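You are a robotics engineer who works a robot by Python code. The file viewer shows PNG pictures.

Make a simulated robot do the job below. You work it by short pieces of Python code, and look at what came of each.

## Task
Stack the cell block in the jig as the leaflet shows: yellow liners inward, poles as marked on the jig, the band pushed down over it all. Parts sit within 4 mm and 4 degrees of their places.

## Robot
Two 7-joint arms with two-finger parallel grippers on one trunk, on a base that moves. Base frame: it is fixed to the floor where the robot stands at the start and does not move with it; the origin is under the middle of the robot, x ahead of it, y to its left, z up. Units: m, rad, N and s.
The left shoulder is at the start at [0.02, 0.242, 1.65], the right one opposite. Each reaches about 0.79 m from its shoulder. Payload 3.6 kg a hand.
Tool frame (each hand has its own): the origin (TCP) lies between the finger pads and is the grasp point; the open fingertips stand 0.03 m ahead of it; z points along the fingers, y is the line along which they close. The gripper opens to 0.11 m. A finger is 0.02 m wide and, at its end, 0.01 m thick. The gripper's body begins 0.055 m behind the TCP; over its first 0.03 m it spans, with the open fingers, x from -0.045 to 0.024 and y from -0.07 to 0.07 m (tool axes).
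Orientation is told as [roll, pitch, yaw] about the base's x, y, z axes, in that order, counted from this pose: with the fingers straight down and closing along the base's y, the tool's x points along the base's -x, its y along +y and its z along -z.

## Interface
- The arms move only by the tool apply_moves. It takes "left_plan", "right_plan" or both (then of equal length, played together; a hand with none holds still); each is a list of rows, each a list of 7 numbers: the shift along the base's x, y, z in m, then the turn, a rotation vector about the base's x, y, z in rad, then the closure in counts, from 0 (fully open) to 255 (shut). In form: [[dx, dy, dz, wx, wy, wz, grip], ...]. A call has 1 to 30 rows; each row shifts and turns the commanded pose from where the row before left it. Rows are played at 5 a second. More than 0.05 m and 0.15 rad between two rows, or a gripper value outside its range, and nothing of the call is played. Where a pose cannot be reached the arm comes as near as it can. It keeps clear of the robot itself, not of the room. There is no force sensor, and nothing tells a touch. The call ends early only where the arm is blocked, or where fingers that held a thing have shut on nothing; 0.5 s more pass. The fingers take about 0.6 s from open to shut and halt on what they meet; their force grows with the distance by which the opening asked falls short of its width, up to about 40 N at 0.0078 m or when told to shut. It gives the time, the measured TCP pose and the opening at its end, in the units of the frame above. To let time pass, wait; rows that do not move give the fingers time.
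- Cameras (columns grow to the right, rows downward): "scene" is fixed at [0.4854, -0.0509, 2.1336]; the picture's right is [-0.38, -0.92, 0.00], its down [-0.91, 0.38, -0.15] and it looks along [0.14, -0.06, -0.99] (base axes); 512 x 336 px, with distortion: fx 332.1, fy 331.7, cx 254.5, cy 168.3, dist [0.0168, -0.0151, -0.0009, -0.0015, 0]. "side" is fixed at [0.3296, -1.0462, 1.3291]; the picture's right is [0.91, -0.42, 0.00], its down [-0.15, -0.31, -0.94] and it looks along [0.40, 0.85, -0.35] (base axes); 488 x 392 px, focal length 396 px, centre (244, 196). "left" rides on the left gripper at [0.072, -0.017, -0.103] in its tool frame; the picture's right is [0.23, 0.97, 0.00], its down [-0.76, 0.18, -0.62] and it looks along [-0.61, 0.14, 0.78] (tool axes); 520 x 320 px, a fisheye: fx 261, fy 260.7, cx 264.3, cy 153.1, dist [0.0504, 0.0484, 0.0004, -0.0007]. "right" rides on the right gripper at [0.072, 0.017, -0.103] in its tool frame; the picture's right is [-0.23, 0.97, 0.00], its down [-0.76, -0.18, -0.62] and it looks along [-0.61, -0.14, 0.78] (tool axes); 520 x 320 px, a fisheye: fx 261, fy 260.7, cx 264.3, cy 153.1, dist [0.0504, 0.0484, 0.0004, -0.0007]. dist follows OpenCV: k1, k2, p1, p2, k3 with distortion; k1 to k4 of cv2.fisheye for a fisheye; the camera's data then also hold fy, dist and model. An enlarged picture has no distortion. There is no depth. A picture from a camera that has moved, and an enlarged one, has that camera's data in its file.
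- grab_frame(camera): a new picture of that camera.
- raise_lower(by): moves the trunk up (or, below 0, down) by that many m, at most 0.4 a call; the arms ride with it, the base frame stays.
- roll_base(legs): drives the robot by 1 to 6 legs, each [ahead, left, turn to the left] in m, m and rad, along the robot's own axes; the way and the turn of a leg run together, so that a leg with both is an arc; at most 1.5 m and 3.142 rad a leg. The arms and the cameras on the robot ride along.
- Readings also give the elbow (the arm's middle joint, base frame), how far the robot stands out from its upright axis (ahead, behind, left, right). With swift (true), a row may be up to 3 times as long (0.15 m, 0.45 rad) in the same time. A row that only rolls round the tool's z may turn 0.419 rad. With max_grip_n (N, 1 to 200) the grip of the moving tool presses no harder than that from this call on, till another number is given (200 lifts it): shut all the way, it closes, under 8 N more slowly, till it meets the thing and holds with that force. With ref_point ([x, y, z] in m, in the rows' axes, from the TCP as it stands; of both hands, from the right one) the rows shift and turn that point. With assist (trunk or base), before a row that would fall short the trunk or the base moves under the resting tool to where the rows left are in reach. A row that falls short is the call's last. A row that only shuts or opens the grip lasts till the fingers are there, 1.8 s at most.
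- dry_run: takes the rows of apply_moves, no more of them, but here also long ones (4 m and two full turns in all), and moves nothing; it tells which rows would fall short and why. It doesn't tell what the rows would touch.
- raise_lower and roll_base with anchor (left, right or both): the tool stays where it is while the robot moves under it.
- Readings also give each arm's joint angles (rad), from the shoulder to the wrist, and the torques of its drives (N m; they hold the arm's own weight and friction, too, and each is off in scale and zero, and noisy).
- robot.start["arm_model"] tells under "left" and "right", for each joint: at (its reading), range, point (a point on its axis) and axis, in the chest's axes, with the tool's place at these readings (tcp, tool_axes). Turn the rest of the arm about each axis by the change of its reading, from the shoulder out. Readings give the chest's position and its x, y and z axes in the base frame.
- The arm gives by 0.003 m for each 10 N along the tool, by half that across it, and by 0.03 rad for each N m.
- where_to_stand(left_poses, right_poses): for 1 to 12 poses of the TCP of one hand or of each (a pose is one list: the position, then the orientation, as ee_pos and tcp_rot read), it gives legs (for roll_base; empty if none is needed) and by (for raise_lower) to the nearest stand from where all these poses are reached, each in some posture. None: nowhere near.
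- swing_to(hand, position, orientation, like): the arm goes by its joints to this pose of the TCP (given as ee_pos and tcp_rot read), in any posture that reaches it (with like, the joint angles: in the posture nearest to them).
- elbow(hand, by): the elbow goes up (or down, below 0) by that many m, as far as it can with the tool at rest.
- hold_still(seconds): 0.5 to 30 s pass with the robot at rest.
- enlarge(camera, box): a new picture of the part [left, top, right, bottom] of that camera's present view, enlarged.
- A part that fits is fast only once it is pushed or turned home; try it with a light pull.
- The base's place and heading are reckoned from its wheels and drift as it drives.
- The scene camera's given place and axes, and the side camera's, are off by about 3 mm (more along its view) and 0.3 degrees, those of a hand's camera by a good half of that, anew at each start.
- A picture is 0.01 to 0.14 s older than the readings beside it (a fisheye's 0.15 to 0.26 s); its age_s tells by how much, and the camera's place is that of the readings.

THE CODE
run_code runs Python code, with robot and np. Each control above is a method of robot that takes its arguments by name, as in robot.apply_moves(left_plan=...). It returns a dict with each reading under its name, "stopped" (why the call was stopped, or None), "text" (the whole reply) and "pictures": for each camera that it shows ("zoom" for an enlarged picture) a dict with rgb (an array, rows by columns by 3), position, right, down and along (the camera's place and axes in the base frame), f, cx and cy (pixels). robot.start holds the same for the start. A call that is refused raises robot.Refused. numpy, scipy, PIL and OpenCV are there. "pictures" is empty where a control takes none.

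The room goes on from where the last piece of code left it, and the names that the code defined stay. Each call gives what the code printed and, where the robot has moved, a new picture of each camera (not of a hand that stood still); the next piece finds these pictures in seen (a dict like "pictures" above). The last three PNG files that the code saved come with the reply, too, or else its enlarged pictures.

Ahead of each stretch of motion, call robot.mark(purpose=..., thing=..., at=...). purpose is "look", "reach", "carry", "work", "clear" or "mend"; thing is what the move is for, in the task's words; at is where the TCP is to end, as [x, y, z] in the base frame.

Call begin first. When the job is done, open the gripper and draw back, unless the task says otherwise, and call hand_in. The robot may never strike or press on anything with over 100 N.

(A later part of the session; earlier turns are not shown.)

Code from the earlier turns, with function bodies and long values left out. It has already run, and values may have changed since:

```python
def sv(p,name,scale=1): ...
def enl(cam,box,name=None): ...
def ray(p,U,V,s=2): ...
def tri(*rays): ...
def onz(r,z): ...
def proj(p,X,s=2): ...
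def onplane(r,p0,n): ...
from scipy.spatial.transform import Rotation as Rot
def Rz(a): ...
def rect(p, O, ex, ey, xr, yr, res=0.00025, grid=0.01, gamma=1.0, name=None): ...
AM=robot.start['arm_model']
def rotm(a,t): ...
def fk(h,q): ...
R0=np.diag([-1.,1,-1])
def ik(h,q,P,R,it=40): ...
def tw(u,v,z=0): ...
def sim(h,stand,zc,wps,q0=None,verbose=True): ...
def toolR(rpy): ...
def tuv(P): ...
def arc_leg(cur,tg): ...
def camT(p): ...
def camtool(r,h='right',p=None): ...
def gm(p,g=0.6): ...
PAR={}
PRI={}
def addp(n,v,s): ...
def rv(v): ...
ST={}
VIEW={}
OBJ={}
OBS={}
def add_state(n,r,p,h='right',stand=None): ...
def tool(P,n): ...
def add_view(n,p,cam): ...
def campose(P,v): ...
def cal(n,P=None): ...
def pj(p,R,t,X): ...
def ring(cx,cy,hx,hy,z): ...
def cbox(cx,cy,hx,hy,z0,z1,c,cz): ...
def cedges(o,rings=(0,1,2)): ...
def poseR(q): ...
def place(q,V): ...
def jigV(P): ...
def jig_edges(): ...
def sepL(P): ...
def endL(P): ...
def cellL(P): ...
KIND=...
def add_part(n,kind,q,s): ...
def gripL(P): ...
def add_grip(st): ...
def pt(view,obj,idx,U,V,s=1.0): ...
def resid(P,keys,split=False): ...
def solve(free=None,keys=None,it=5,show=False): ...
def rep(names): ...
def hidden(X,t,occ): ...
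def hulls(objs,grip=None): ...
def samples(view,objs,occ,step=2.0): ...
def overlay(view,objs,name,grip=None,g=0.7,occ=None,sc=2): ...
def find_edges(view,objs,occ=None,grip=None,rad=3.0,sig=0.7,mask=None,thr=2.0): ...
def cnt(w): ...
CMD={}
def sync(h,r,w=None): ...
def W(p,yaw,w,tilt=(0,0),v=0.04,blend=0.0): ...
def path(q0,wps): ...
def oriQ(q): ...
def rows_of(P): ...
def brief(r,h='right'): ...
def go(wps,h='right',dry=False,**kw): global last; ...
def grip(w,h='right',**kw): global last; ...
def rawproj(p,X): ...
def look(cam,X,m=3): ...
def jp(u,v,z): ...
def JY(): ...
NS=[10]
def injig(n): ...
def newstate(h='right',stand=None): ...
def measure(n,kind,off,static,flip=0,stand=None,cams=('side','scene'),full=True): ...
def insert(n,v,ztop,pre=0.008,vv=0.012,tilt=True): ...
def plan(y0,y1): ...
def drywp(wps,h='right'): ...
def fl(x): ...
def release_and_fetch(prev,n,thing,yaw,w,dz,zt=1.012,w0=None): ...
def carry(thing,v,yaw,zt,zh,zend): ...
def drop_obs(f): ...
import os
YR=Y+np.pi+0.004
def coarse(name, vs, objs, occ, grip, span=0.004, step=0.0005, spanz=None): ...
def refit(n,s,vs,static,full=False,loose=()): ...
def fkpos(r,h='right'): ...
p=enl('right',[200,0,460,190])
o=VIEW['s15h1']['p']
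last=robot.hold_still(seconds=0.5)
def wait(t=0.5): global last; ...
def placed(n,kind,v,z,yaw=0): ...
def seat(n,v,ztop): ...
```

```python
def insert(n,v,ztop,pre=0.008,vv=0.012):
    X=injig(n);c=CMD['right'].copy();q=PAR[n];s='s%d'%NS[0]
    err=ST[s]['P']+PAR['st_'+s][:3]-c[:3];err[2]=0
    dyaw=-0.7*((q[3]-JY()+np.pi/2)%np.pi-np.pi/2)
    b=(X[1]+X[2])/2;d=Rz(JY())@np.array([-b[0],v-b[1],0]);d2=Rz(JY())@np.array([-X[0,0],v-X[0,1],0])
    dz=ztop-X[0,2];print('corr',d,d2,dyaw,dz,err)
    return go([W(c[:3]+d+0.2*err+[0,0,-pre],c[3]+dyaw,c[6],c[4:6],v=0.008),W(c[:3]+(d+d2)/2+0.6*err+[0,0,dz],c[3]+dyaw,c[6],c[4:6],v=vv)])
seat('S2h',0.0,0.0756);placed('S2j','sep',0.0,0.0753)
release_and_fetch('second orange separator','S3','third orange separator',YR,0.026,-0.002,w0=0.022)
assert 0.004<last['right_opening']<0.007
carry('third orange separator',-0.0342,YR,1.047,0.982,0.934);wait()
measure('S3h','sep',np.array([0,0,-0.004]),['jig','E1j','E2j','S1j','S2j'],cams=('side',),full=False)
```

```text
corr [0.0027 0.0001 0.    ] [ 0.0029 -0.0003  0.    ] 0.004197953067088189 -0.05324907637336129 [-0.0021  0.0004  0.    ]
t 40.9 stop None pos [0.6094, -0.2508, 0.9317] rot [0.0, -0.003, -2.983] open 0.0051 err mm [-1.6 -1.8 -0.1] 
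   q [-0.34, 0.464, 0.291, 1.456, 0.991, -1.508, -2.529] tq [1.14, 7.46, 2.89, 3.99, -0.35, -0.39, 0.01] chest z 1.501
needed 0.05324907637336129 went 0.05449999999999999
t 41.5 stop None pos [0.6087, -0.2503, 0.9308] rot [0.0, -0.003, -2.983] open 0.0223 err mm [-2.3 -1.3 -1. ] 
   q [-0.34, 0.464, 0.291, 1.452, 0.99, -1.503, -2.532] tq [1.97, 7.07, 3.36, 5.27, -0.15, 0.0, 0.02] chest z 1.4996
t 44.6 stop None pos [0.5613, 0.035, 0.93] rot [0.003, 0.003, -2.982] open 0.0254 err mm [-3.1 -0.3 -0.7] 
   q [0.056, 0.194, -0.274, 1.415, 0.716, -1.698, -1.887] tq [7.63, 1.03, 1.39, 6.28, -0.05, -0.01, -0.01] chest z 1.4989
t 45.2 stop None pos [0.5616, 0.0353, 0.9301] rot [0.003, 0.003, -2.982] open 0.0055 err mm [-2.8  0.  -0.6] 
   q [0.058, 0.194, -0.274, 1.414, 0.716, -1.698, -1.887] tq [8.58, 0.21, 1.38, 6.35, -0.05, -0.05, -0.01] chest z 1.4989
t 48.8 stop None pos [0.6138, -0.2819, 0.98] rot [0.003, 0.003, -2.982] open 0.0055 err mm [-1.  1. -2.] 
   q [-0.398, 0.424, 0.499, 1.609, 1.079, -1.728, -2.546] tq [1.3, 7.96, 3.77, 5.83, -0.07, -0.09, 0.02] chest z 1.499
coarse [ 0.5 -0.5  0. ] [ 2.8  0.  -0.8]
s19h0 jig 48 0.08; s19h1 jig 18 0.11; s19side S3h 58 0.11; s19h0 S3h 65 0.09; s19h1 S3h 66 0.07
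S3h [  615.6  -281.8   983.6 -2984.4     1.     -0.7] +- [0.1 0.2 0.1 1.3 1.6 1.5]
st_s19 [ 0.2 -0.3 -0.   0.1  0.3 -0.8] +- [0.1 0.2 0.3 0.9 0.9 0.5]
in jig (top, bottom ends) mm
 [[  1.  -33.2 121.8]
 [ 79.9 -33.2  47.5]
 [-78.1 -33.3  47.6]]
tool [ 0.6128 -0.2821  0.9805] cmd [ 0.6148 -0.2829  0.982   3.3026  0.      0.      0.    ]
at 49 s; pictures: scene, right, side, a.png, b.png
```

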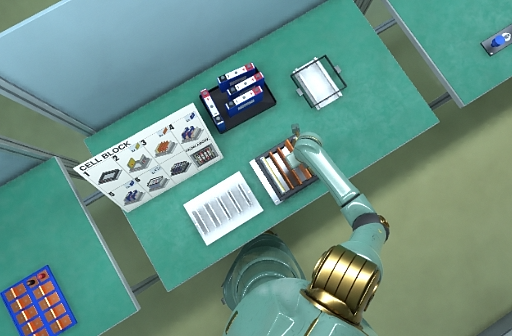

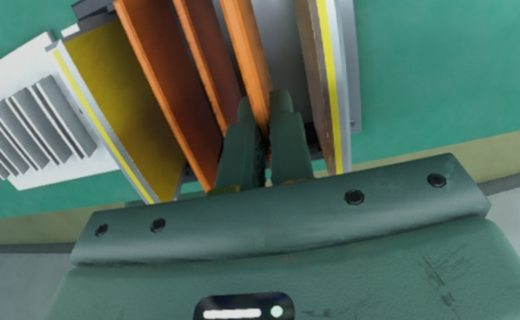

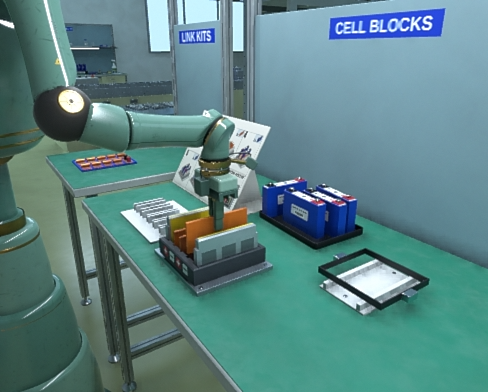

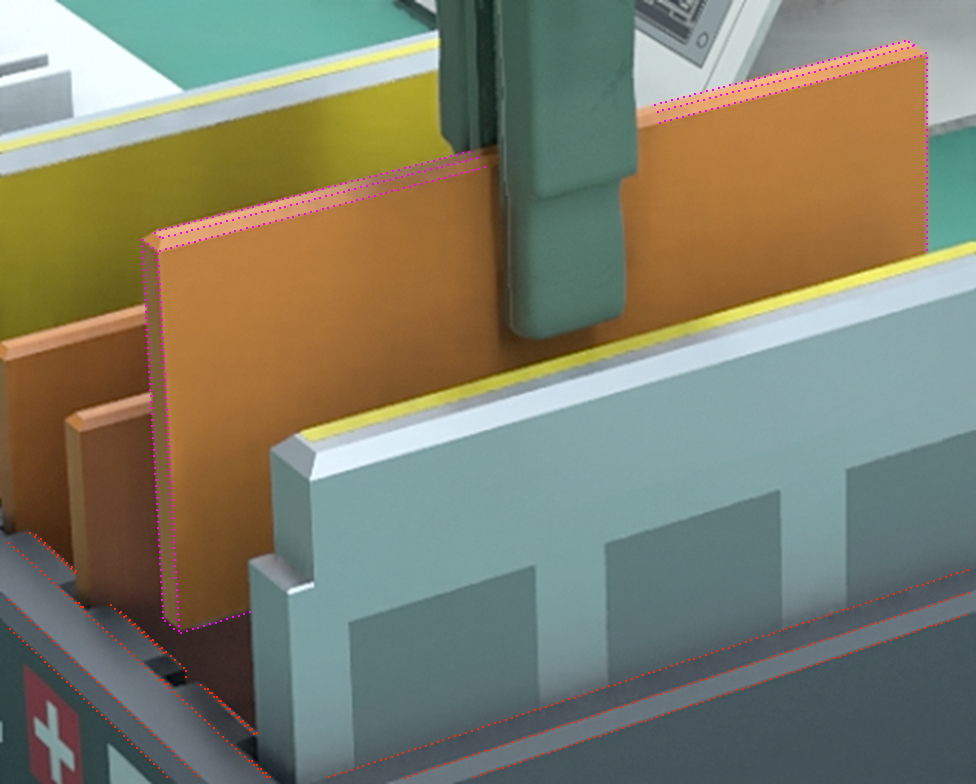

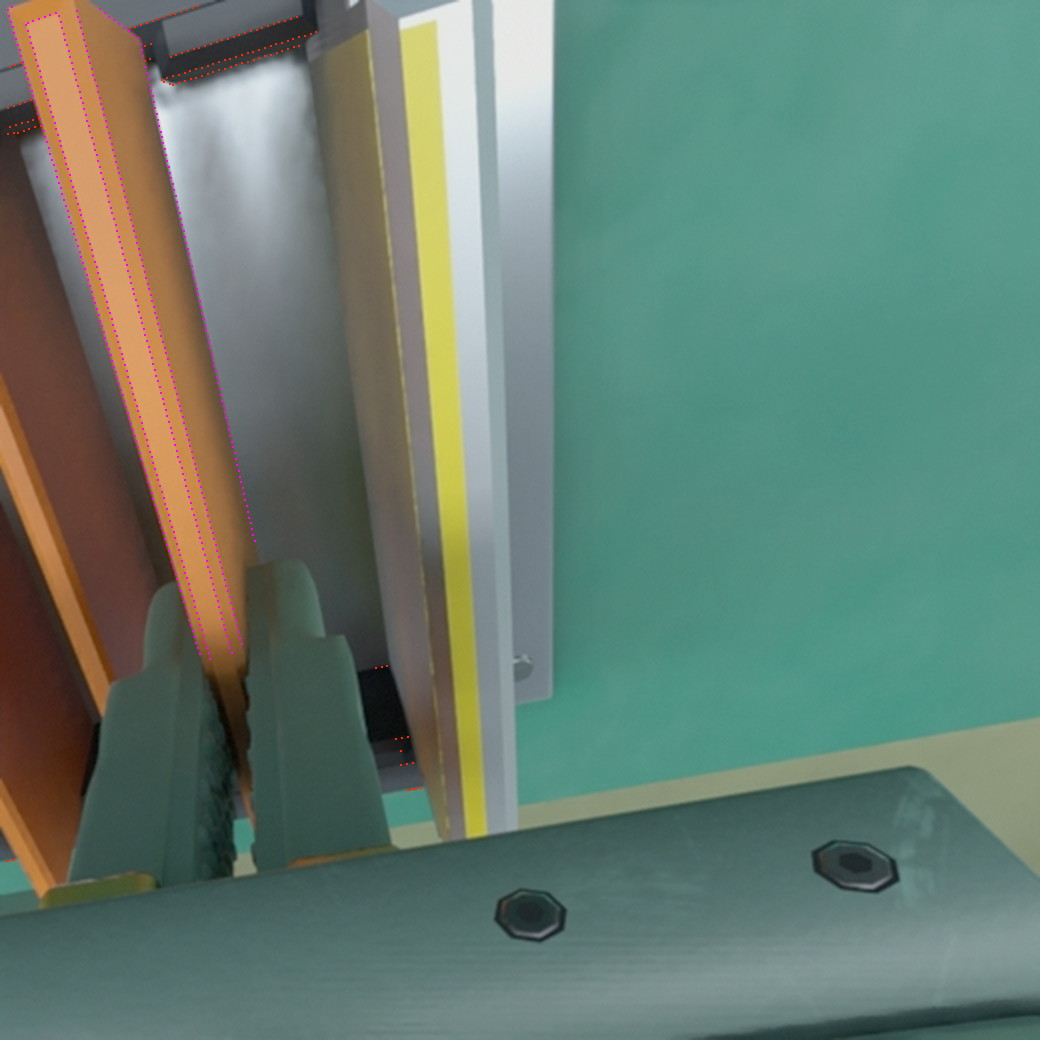

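```python
seat('S3h',-0.0342,0.0753);placed('S3j','sep',-0.0342,0.0753)
robot.mark(purpose='clear',thing='third orange separator',at=fl(CMD['right']));grip(0.022)
CP={'cA':((353,526),(132,163),(245,317),(377,117)),'cB':((462,402),(312,205),(676,289),(530,300)),'cC':((475,284),(476,208),(687,172),(708,302)),'cD':((393,187),(584,170),(612,91),(797,264))}
for n,(a,b,c,d) in CP.items():
    m=tri(ray(cal('Pc'),*a),ray(cal('Sc'),*b));p=tri(ray(cal('Pc'),*c),ray(cal('Sc'),*d));print(n,m,p)
    m=m[0];p=p[0];add_part(n,'cell',[*((m+p)/2-[0,0,0.009]),np.arctan2(*(p-m)[[1,0]])],[0.005,0.005,0.005,0.03])
print('vent',tri(ray(cal('Pc'),570,351),ray(cal('Sc'),415,276)))
CELLS=list(CP)
for rad in[3,2]:
    for v in['Pc','Sc']: find_edges(v,CELLS,rad=rad)
    solve(free=CELLS+['celld'],keys=[k for k in OBS if k[1] in CELLS])
rep(CELLS+['celld'])
overlay('Sc',CELLS,'a.png');overlay('H1d',CELLS,'b.png',grip='s1')
B=enl('side',[0,0,160,392]);sv(B,'c.png',2)
```

```text
corr [-0.0008 -0.0011  0.    ] [-0.0008 -0.0012  0.    ] -0.0002500612113032208 -0.046479007657669685 [-0.002   0.0008  0.    ]
t 50.7 stop None pos [0.6119, -0.2826, 0.9354] rot [0.003, 0.003, -2.982] open 0.0055 err mm [-0.9  1.  -0.1] 
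   q [-0.34, 0.403, 0.452, 1.431, 0.974, -1.552, -2.672] tq [2.23, 8.14, 3.15, 5.13, -0.1, -0.05, -0.05] chest z 1.499
needed 0.046479007657669685 went 0.04469999999999996
t 51.2 stop None pos [0.6113, -0.2843, 0.9347] rot [0.003, 0.003, -2.982] open 0.0223 err mm [-1.5 -0.7 -0.8] 
   q [-0.342, 0.405, 0.454, 1.433, 0.977, -1.553, -2.672] tq [1.78, 7.94, 3.22, 5.19, -0.07, -0.03, 0.0] chest z 1.499
cA (array([ 0.8664, -0.0727,  0.9599]), array([0.0001, 0.0001])) (array([ 0.9734, -0.0638,  0.9598]), array([0.0002, 0.0002]))
cB (array([ 0.9002, -0.1378,  0.9599]), array([0.0002, 0.0002])) (array([ 0.9126, -0.2453,  0.9602]), array([0.0003, 0.0003]))
cC (array([ 0.9486, -0.1636,  0.9597]), array([0.0002, 0.0002])) (array([ 0.9612, -0.271 ,  0.9604]), array([0.0003, 0.0003]))
cD (array([ 1.0046, -0.1469,  0.9601]), array([0.0001, 0.0001])) (array([ 1.0094, -0.2546,  0.9601]), array([0.0001, 0.0001]))
vent (array([ 0.9066, -0.1917,  0.9514]), array([0.0003, 0.0003]))
cA [920.3 -68.4 952.5  89.3] +- [0.2 0.2 0.5 3. ]
cB [  906.   -192.    952.8 -1451.4] +- [0.2 0.2 0.5 2.4]
cC [  954.4  -217.9   952.9 -1448.7] +- [0.2 0.2 0.5 3.4]
cD [ 1006.8  -201.    952.9 -1530.4] +- [0.2 0.2 0.5 3.2]
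celld [74.1 13.1 97.7  0.9] +- [0.1 0.1 0.5 0.5]
at 51 s; pictures: scene, right, side, a.png, b.png, c.png
```

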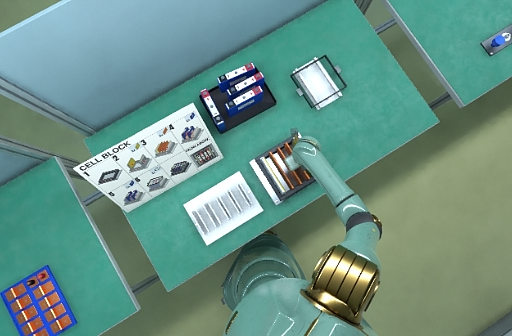

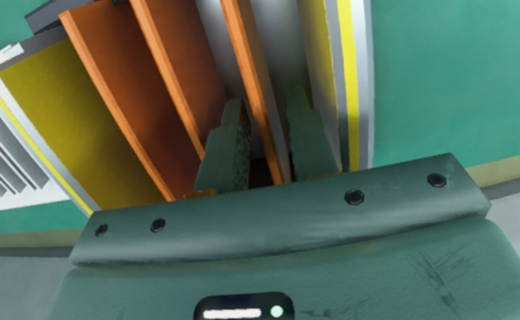

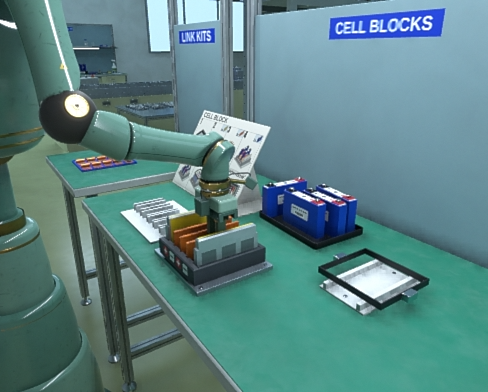

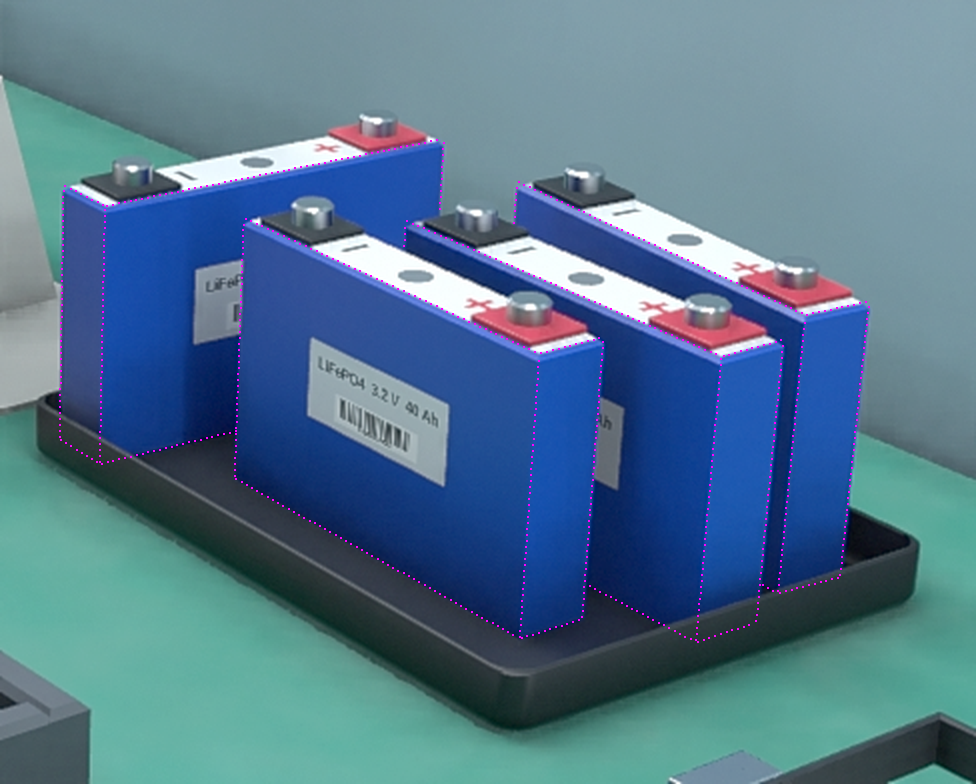

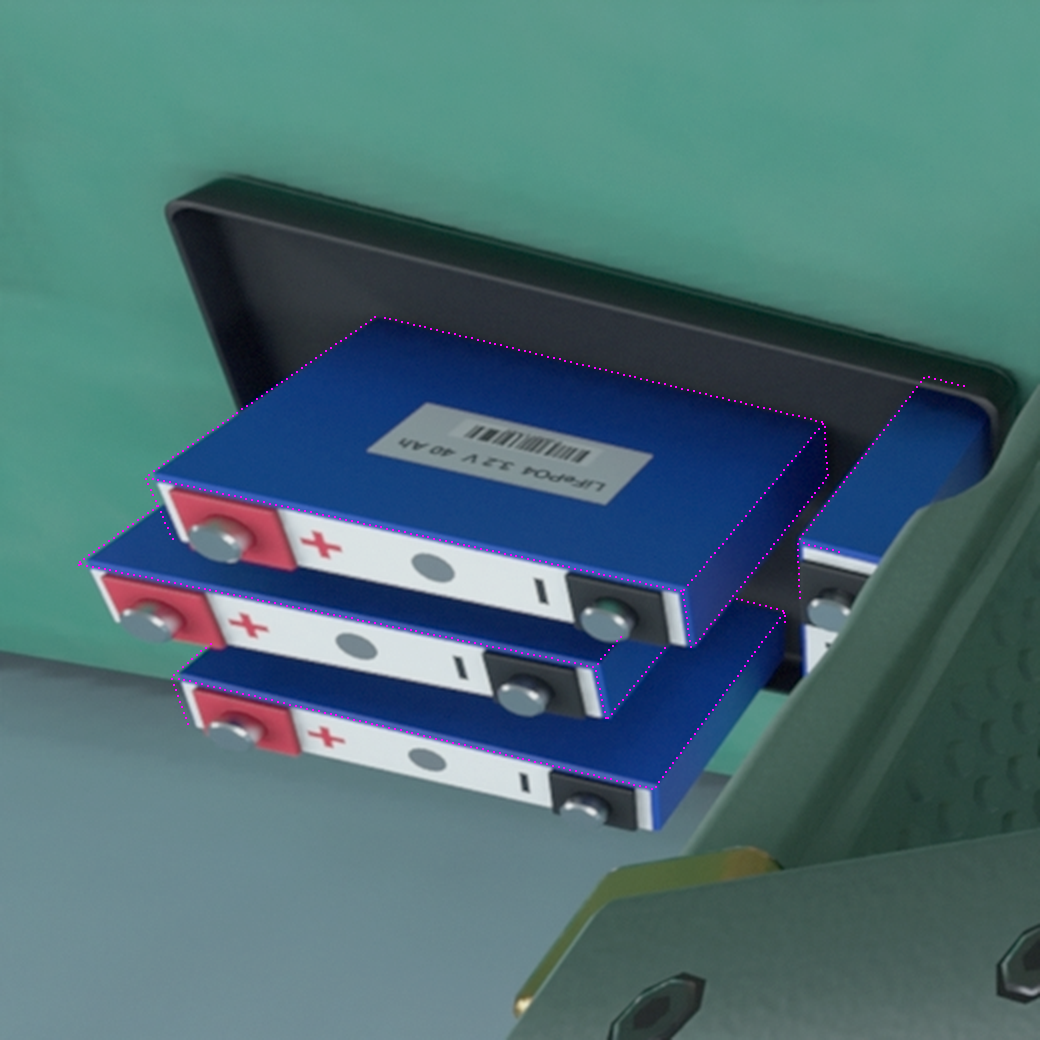

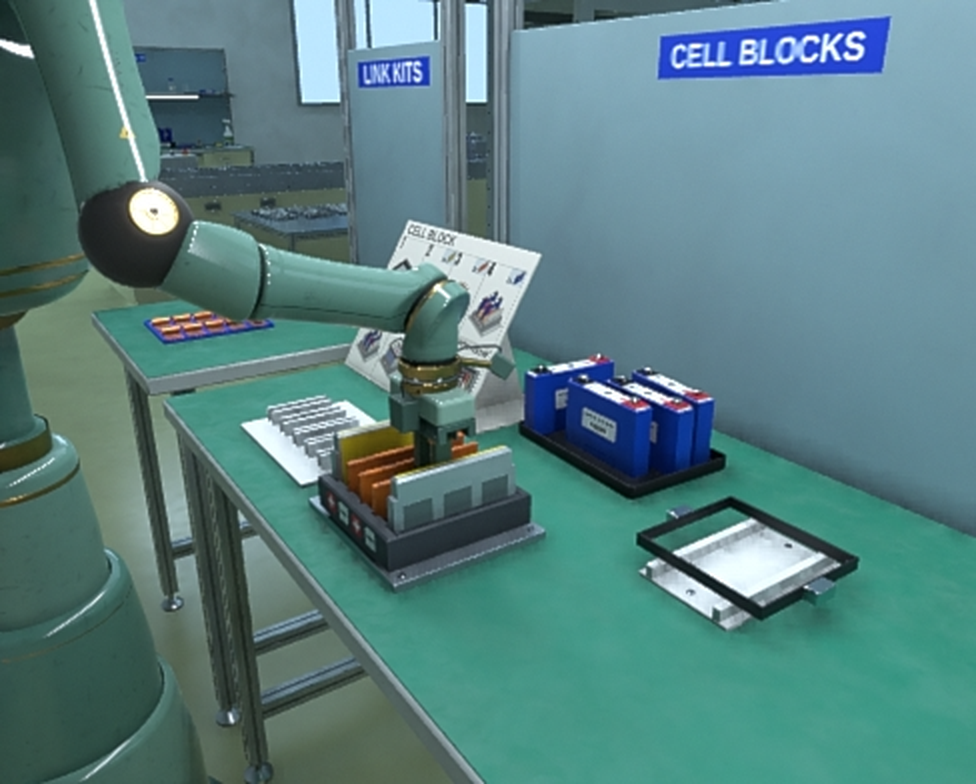

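```python
PAR['celld'][3]=0.00001;PRI['celld'][0][3]=0.00001;PRI['celld'][1][3]=1e-7;PAR['celld'][2]-=0.0009
for n in CELLS: PAR[n][2]-=0.0009
for rad in[3,2]:
    for v,g in[('Pc',None),('Sc',None),('H1d','s1')]: find_edges(v,CELLS,rad=rad,grip=g)
    solve(free=CELLS+['celld'],keys=[k for k in OBS if k[1] in CELLS])
solve(it=3);rep(CELLS+['celld','jig'])
ax0=np.array(last['chest position'][:2])
for uv in[(60,130),(90,265),(60,300),(18,328),(33,415),(52,432),(78,465),(107,550),(130,570),(160,660),(183,700),(210,780)]:
    o,d=ray(cal((B,'side')),*uv);t=-((o[:2]-ax0)@d[:2])/(d[:2]@d[:2]);X=o+t*d;print(uv,'r %.3f z %.3f'%(np.linalg.norm(X[:2]-ax0),X[2]))
th=JY();ex=Rz(th)[:,0];ey=Rz(th)[:,1]
e1=onz(ray(cal('Pj'),1023,424),0.85);print((e1-PAR['jig'][:3])@ex,(onz(ray(cal('Pj'),640,665),0.85)-PAR['jig'][:3])@ex)
T0=PAR['jig'][:3]*[1,1,0]-0.156*ex
for n in CELLS: print(n,tuv(PAR[n][:3]))
ps=[]
for n in CELLS:
    e=PAR[n];ps.append([*map(float,e[:2]),0.968,0,0,float(e[3])])
for v in[0.0513,-0.0513]:
    for z in[1.085,0.99]: ps.append([*map(float,jp(0,v,0)[:2]),z,0,0,float(th-np.pi)])
print(robot.where_to_stand(right_poses=ps)['text'])
print(robot.where_to_stand(right_poses=ps[1:])['text'])
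print(robot.where_to_stand(right_poses=ps[:6])['text'])
```

```text
cA [920.1 -68.8 951.4  93.8] +- [0.5 0.4 0.6 2.8]
cB [  905.6  -191.9   951.6 -1453.2] +- [0.5 0.4 0.6 2.1]
cC [  954.7  -217.6   951.3 -1454.2] +- [0.5 0.5 0.6 2.9]
cD [ 1006.6  -201.    951.5 -1527.8] +- [0.6 0.5 0.6 2.9]
celld [74.2 12.7 96.6  0. ] +- [0.1 0.1 0.2 0. ]
jig [ 609.2 -249.3  861.8  156.7] +- [0.3 0.3 0.6 1. ]
(60, 130) r 0.132 z 1.299
(90, 265) r 0.138 z 1.144
(60, 300) r 0.099 z 1.104
(18, 328) r 0.050 z 1.075
(33, 415) r 0.046 z 0.963
(52, 432) r 0.063 z 0.937
(78, 465) r 0.084 z 0.886
(107, 550) r 0.098 z 0.756
(130, 570) r 0.121 z 0.718
(160, 660) r 0.139 z 0.561
(183, 700) r 0.160 z 0.482
(210, 780) r 0.180 z 0.319
-0.15993403538326167 -0.16005302858004616
cA [0.4912 0.1297 0.9514]
cB [0.4577 0.0104 0.9516]
cC [ 0.5022 -0.0227  0.9513]
cD [ 0.5561 -0.0143  0.9515]
legs: [[0.075, -0.15, 0.0], [0.0, 0.0, 1.047]]
by: -0.3
legs: [[-0.075, -0.45, 0.0]]
by: -0.3
legs: [[-0.075, -0.45, 0.0], [0.0, 0.0, 0.524]]
by: -0.2
at 51 s; pictures: scene, side
```

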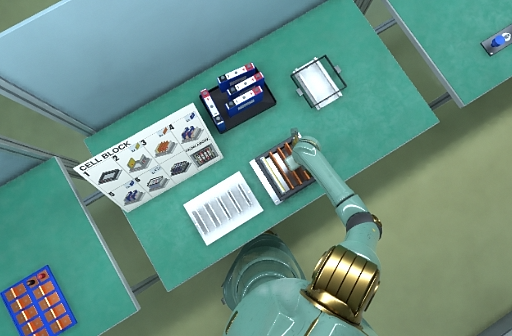

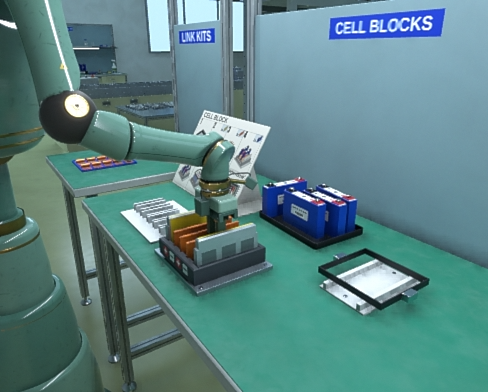

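```python
def selfmotion(h,q,P,R,n=26,step=0.12):
    def conv(q):
        for _ in range(60):
            p,Rc,ps,ax=fk(h,q);e=np.r_[P-p,0.3*Rot.from_matrix(R@Rc.T).as_rotvec()];J=np.r_[np.cross(ax,p-ps).T,0.3*ax.T]
            if np.linalg.norm(e)<3e-4: return q,J,ps
            dq=J.T@np.linalg.solve(J@J.T+1e-5*np.eye(6),e);q=q+dq*min(1,0.25/np.abs(dq).max())
        return None,None,None
    q,J,ps=conv(np.array(q,float))
    if q is None: return []
    out=[(q,ps)];n0=np.linalg.svd(J)[2][-1]
    for sg in(1,-1):
        qq=q;nn=n0*sg;L=[]
        for k in range(n):
            qq,J2,p2=conv(qq+nn*step)
            if qq is None: break
            n2=np.linalg.svd(J2)[2][-1];nn=n2*np.sign(n2@nn);L.append((qq,p2))
        out=out+L if sg==1 else L[::-1]+out
    return out
def analyse(h,stand,zc,wps,q0):
    C=tw(stand[0],stand[1],zc);Rb=Rz(th+np.radians(stand[2]));rg=np.array(AM[h]['range'])
    print(h,stand,zc,'S',tuv(Rb@np.array(AM[h]['point'][1])+C))
    for nm,u,v,z,yaw in wps:
        S=selfmotion(h,q0,Rb.T@(tw(u,v,z)-C),Rb.T@Rz(th+np.radians(yaw))@R0)
        if not S: print(nm,'none');continue
        Q=np.array([s[0] for s in S]);Q[:,6]=(Q[:,6]+np.pi)%(2*np.pi)-np.pi
        m=np.minimum(Q-rg[:,0],rg[:,1]-Q)[:,[0,1,2,4,5]].min(1);E=np.array([tuv(Rb@s[1][3]+C) for s in S]);ok=(m>0.1)&(E[:,2]<zc+0.05);b=np.argmax(m)
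        print('%-5s d %.3f m %.2f'%(nm,np.linalg.norm(S[b][1][5]-S[b][1][1]),m[b]),np.round(Q[b],2),'el',np.round(E[b],2),'j7 by elbow z',[(round(float(a),2),round(float(c),2)) for a,c in zip(E[ok,2],Q[ok,6])][::max(1,ok.sum()//3)])
WR=[('B',.458,.01,.97,90),('Bup',.458,.01,1.095,90),('C',.502,-.023,.97,90),('A',.491,.13,.97,180),('Aup',.491,.13,1.095,180),('D',.556,-.014,.97,90),('J1u',.156,.051,1.095,180),('J1',.156,.051,.99,180),('J3u',.156,-.017,1.095,180),('J4u',.156,-.051,1.095,180),('J4',.156,-.051,.99,180)]
for st,zc in[((-0.124,-0.235,70),1.29),((-0.124,-0.12,45),1.29),((-0.124,-0.12,30),1.29)]:
    analyse('right',st,zc,WR,[1.09,0.81,-1.2,1.5,1.81,-1.73,0])
```

```text
right (-0.124, -0.235, 70) 1.29 S [ 0.11   -0.2994  1.2902]
B     d 0.484 m 1.03 [ 0.82  1.12 -0.94  1.48  1.83 -1.78  0.47] el [ 0.41 -0.27  1.2 ] j7 by elbow z [(1.31, 0.26), (1.24, 0.41), (1.16, 0.52), (1.06, 0.6)]
Bup   d 0.466 m 0.71 [ 1.16  1.21 -1.05  1.57  2.15 -2.11  0.69] el [ 0.42 -0.27  1.25] j7 by elbow z [(1.17, 1.05), (1.23, 0.74), (1.29, 0.58)]
C     d 0.497 m 1.04 [ 0.66  1.15 -0.72  1.4   1.82 -1.81  0.33] el [ 0.41 -0.29  1.19] j7 by elbow z [(1.06, -0.01), (1.13, 0.39), (1.24, 0.26)]
A     d 0.589 m 1.05 [ 1.21  0.65 -1.17  0.63  1.79 -1.73 -1.45] el [ 0.35 -0.12  1.21] j7 by elbow z [(1.27, -1.69), (1.21, -1.45), (1.16, -1.56)]
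Aup   d 0.574 m 0.82 [ 1.43  0.75 -1.26  0.81  2.03 -2.04 -1.2 ] el [ 0.38 -0.13  1.27] j7 by elbow z [(1.22, -1.73), (1.2, -1.17), (1.25, -1.17), (1.34, -1.46)]
D     d 0.545 m 1.04 [ 0.86  1.08 -0.86  1.08  1.82 -1.78  0.1 ] el [ 0.41 -0.26  1.2 ] j7 by elbow z [(1.11, -0.41), (1.12, 0.12), (1.22, 0.07), (1.29, -0.14)]
J1u   d 0.353 m 0.71 [ 1.78  0.74 -1.83  2.08  2.15 -1.67 -0.1 ] el [ 0.37 -0.13  1.33] j7 by elbow z [(1.33, -0.1), (1.27, 0.06), (1.21, 0.25), (1.16, 0.52)]
J1    d 0.370 m 1.03 [ 1.22  0.74 -1.52  2.02  1.83 -1.83 -0.07] el [ 0.37 -0.14  1.21] j7 by elbow z [(1.34, -0.23), (1.24, -0.11), (1.15, -0.0), (1.08, 0.2)]
J3u   d 0.286 m 0.73 [ 1.73  0.9  -1.77  2.35  2.13 -1.75  0.06] el [ 0.4  -0.18  1.32] j7 by elbow z [(1.33, 0.03), (1.27, 0.17), (1.21, 0.36), (1.17, 0.61)]
J4u   d 0.253 m 0.74 [ 1.73  0.97 -1.77  2.47  2.12 -1.76  0.12] el [ 0.4  -0.2   1.32] j7 by elbow z [(1.33, 0.09), (1.27, 0.23), (1.22, 0.4), (1.17, 0.65)]
J4    d 0.276 m 1.01 [ 1.14  0.96 -1.55  2.39  1.74 -1.84  0.1 ] el [ 0.4  -0.21  1.21] j7 by elbow z [(1.33, 0.04), (1.23, 0.08), (1.14, 0.17)]
right (-0.124, -0.12, 45) 1.29 S [ 0.0608 -0.2773  1.2902]
B     d 0.507 m 1.04 [ 1.12  0.77 -1.26  1.34  1.83 -1.79  0.3 ] el [ 0.36 -0.26  1.19] j7 by elbow z [(1.08, -0.31), (1.08, 0.35), (1.19, 0.3), (1.32, 0.03)]
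Bup   d 0.490 m 0.73 [ 1.38  0.83 -1.29  1.44  2.13 -2.09  0.51] el [ 0.37 -0.26  1.25] j7 by elbow z [(1.34, 0.28), (1.27, 0.45), (1.21, 0.63)]
C     d 0.526 m 1.04 [ 1.07  0.8  -1.13  1.22  1.8  -1.83  0.14] el [ 0.36 -0.27  1.19] j7 by elbow z [(1.1, -0.5), (1.09, 0.14), (1.2, 0.13), (1.31, -0.14)]
A none
Aup   d 0.592 m 0.70 [ 1.54  0.3  -1.47  0.57  2.11 -1.94 -1.46] el [ 0.32 -0.11  1.28] j7 by elbow z [(1.32, -1.65), (1.26, -1.41), (1.23, -1.5), (1.26, -1.89)]
D     d 0.576 m 1.05 [ 1.19  0.65 -1.19  0.8   1.8  -1.76 -0.14] el [ 0.36 -0.22  1.2 ] j7 by elbow z [(1.29, -0.41), (1.21, -0.14), (1.14, -0.21), (1.16, -0.67)]
J1u   d 0.342 m 0.72 [ 1.77  0.48 -1.79  2.13  2.14 -1.64 -0.24] el [ 0.35 -0.16  1.34] j7 by elbow z [(1.33, -0.21), (1.27, -0.06), (1.21, 0.12), (1.17, 0.33)]
J1    d 0.359 m 0.90 [ 1.23  0.5  -1.58  2.06  1.83 -1.89 -0.18] el [ 0.34 -0.17  1.19] j7 by elbow z [(1.33, -0.34), (1.24, -0.23), (1.15, -0.12), (1.08, 0.06)]
J3u   d 0.277 m 0.76 [ 1.78  0.65 -1.81  2.38  2.11 -1.65 -0.16] el [ 0.36 -0.21  1.34] j7 by elbow z [(1.34, -0.16), (1.27, 0.01), (1.2, 0.23)]
J4u   d 0.245 m 0.75 [ 1.73  0.76 -1.75  2.5   2.11 -1.73 -0.1 ] el [ 0.37 -0.24  1.32] j7 by elbow z [(1.34, -0.13), (1.27, 0.03), (1.21, 0.24), (1.16, 0.52)]
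J4    d 0.269 m 0.94 [ 1.16  0.77 -1.61  2.41  1.75 -1.92 -0.09] el [ 0.36 -0.26  1.19] j7 by elbow z [(1.33, -0.15), (1.23, -0.12), (1.14, -0.03), (1.07, 0.19)]
right (-0.124, -0.12, 30) 1.29 S [ 0.0138 -0.3197  1.2902]
B     d 0.568 m 0.71 [ 1.33  0.31 -1.54  0.87  1.92 -1.66  0.03] el [ 0.3  -0.23  1.22] j7 by elbow z [(1.14, -0.39), (1.13, 0.03), (1.22, 0.03)]
Bup   d 0.553 m 0.76 [ 1.47  0.36 -1.38  1.01  2.09 -2.03  0.26] el [ 0.32 -0.24  1.27] j7 by elbow z [(1.18, 0.51), (1.22, 0.38), (1.28, 0.24), (1.33, 0.06)]
C     d 0.586 m 0.70 [ 1.36  0.3  -1.6   0.67  2.   -1.62 -0.19] el [ 0.31 -0.23  1.22] j7 by elbow z [(1.18, -0.68), (1.15, -0.28), (1.2, -0.15), (1.27, -0.38)]
A none
Aup none
D none
J1u   d 0.397 m 0.62 [ 1.53  0.22 -1.55  1.9   2.17 -1.94 -0.31] el [ 0.3  -0.2   1.28] j7 by elbow z [(1.33, -0.43), (1.26, -0.27), (1.21, -0.09), (1.17, 0.13)]
J1    d 0.412 m 0.62 [ 1.25  0.22 -1.59  1.83  1.85 -1.9  -0.39] el [ 0.29 -0.21  1.19] j7 by elbow z [(1.08, -0.13), (1.15, -0.32), (1.24, -0.45), (1.33, -0.6)]
J3u   d 0.334 m 0.73 [ 1.83  0.38 -1.84  2.16  2.13 -1.55 -0.42] el [ 0.31 -0.25  1.36] j7 by elbow z [(1.33, -0.35), (1.26, -0.2), (1.21, -0.02), (1.17, 0.21)]
J4u   d 0.304 m 0.74 [ 1.77  0.49 -1.78  2.28  2.12 -1.63 -0.36] el [ 0.32 -0.28  1.34] j7 by elbow z [(1.33, -0.32), (1.26, -0.18), (1.21, 0.0), (1.17, 0.22)]
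J4    d 0.323 m 0.91 [ 1.21  0.51 -1.61  2.21  1.81 -1.93 -0.3 ] el [ 0.31 -0.3   1.19] j7 by elbow z [(1.33, -0.42), (1.23, -0.34), (1.14, -0.24), (1.08, -0.04)]
at 51 s; pictures: none, as the robot has not moved
```

```python
c=CMD['right'].copy()
robot.mark(purpose='clear',thing='third orange separator',at=fl([c[0],c[1],1.035]))
go([W([c[0],c[1],0.995],c[3],0.022),W([c[0],c[1],1.035],c[3],0.038)])
robot.mark(purpose='reach',thing='first cell',at=fl(PAR['cB'][:3]+[0,0,0.018]))
tgt=tw(-0.126,-0.232)
leg=arc_leg(last['robot x, y, heading'],[tgt[0],tgt[1],th+np.radians(70)]);print(leg,tgt)
last=robot.roll_base(legs=[leg]);print(last['text']);print(tuv(last['chest position']),tuv(last['right_ee_pos']),tuv(last['left_ee_pos']))
```

```text
t 52.7 stop None pos [0.6126, -0.2844, 1.035] rot [0.0, -0.001, -2.982] open 0.0382 err mm [-0.2 -0.8  0. ] 
   q [-0.452, 0.452, 0.574, 1.789, 1.236, -1.939, -2.405] tq [1.75, 7.98, 3.7, 5.08, 0.02, -0.1, 0.0] chest z 1.499
[-0.3529010282926609, -0.4737079918079593, 0.7204374419404537] [ 0.3669 -0.5224  0.    ]
time: 57.5
left_ee_pos: [-0.0586, -0.0418, 1.0621]
left_tcp_rot: [-0.001, 0.0, 1.408]
left_opening: 0.11
left_joint angles: [0.264, 0.684, -0.009, 1.262, 1.283, -1.925, 0.436]
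left_joint torques: [10.75, 9.13, 4.52, 4.79, 0.13, -0.12, -0.13]
left_elbow: [-0.0336, -0.3288, 1.2727]
right_ee_pos: [0.9221, -0.4167, 1.035]
right_tcp_rot: [0.0, -0.001, -2.234]
right_opening: 0.0382
right_joint angles: [-0.454, 0.452, 0.574, 1.791, 1.237, -1.941, -2.403]
right_joint torques: [1.14, 7.26, 3.93, 5.47, -0.1, 0.03, -0.01]
right_elbow: [0.7541, -0.6538, 1.2436]
trunk travel left (down, up): [-0.613, 0.15]
robot x, y, heading: [0.3822, -0.5137, 1.408]
stands out: [0.446, 0.327, 0.58, 0.593]
chest position: [0.3812, -0.5091, 1.5004]
chest axes: [[0.1632, 0.9866, -0.0055], [-0.9866, 0.1632, -0.0003], [0.0006, 0.0055, 1.0]]
[-0.1098 -0.2211  1.5004] [ 0.4389 -0.2142  1.035 ] [-0.4713  0.3091  1.0621]
at 58 s; pictures: scene, right, left, side
```

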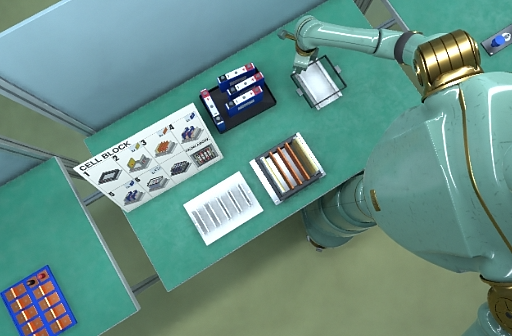

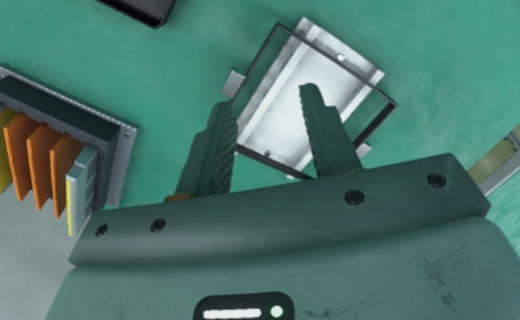

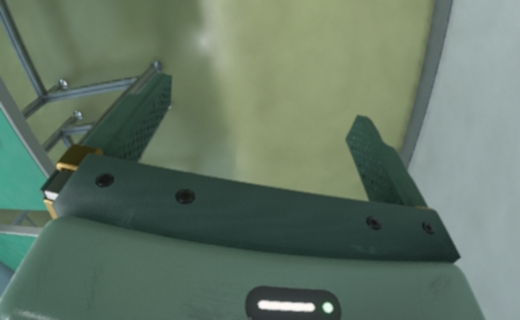

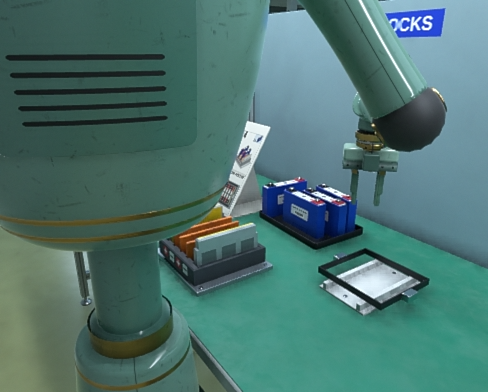

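```python
wait()
def box8(cx,cy,hx,hy,z0,z1): return np.r_[ring(cx,cy,hx,hy,z0),ring(cx,cy,hx,hy,z1)]
def bandL(P):
    hx,hy,t,H,tx,ty,t0,t1=P['bandd']
    V=[box8(0,0,hx,hy,-H,0),box8(0,0,hx-t,hy-t,-H,0)]+[box8(0,s*(hy+ty/2),tx,ty/2,-t1,-t0) for s in(-1,1)]
    V+=[box8(s*(hx-t/2),0,t/2,hy,-H,0) for s in(-1,1)]+[box8(0,s*(hy-t/2),hx,t/2,-H,0) for s in(-1,1)]
    return np.concatenate(V)
addp('bandd',[0.0778,0.083,0.003,0.016,0.015,0.016,0.0,0.016],[0.002,0.002,0.001,0.003,0.002,0.002,0.002,0.003])
KIND['band']=(bandL,sum([cedges(8*i,(0,1)) for i in range(4)],[]),[slice(8*i,8*i+8) for i in range(2,8)])
cs=np.array([tri(ray(cal('Pb'),*a),ray(cal('Sb'),*b))[0] for a,b in[((213,256),(435,141)),((575,44),(935,383)),((797,368),(555,579)),((434,583),(65,287))]])
add_part('band','band',[*cs.mean(0),th],[0.005,0.005,0.005,0.03])
for rad in[3,2]:
    for v in['Pb','Sb']: find_edges(v,['band'],rad=rad)
    solve(free=['band','bandd'],keys=[k for k in OBS if k[1]=='band'])
rep(['band','bandd'])
# plates in the jig
PL=['E1j','S1j','S2j','S3j','E2j']
drop_obs(lambda k:k[1] in PL)
placed('E1j','end',0.0725,0.097);placed('E2j','end',-0.0725,0.097,np.pi)
X=np.concatenate([OBJ[n]['V'](PAR) for n in PL])
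add_view('p1scene',look('scene',X),'scene');add_view('p1side',look('side',X),'side')
for rad in[3,2,2]:
    for v in['p1scene','p1side']: find_edges(v,PL,occ=PL+['jig'],rad=rad)
    solve(free=PL,keys=[k for k in OBS if k[1] in PL])
for n in PL: print(n,np.round(injig(n)*1000,1).tolist())
addp('stand2',np.zeros(3),[0.02,0.02,0.03])
s=newstate(stand='stand2');sA=s
add_view(s+'a',enl('right',[0,55,145,245]),s);add_view(s+'b',enl('right',[215,10,405,190]),s)
overlay('p1scene',PL,'a.png',occ=PL+['jig']);overlay(s+'a',PL+['jig'],'b.png',grip=s);overlay(s+'b',['band'],'c.png',grip=s)
```

```text
band [ 881.4 -499.9  885.1  156.7] +- [0.1 0.1 0.1 1. ]
bandd [77.9 83.2  2.8 14.4 14.6 15.3 -0.3 14.8] +- [0.1 0.1 0.1 0.2 0.2 0.1 0.2 0.3]
E1j [[-0.6, 72.8, 97.1], [-74.7, 73.1, 1.2], [73.3, 73.0, 0.9]]
S1j [[0.5, 33.9, 75.1], [-78.4, 33.7, 1.2], [79.5, 34.2, 1.1]]
S2j [[-0.8, -0.4, 75.0], [-79.7, -0.5, 1.0], [78.2, -0.4, 1.0]]
S3j [[-0.5, -34.4, 75.0], [-79.5, -34.4, 1.1], [78.5, -34.4, 1.0]]
E2j [[0.7, -72.3, 97.0], [74.6, -72.7, 1.0], [-73.4, -72.7, 1.0]]
at 58 s; pictures: scene, side, a.png, b.png, c.png
```

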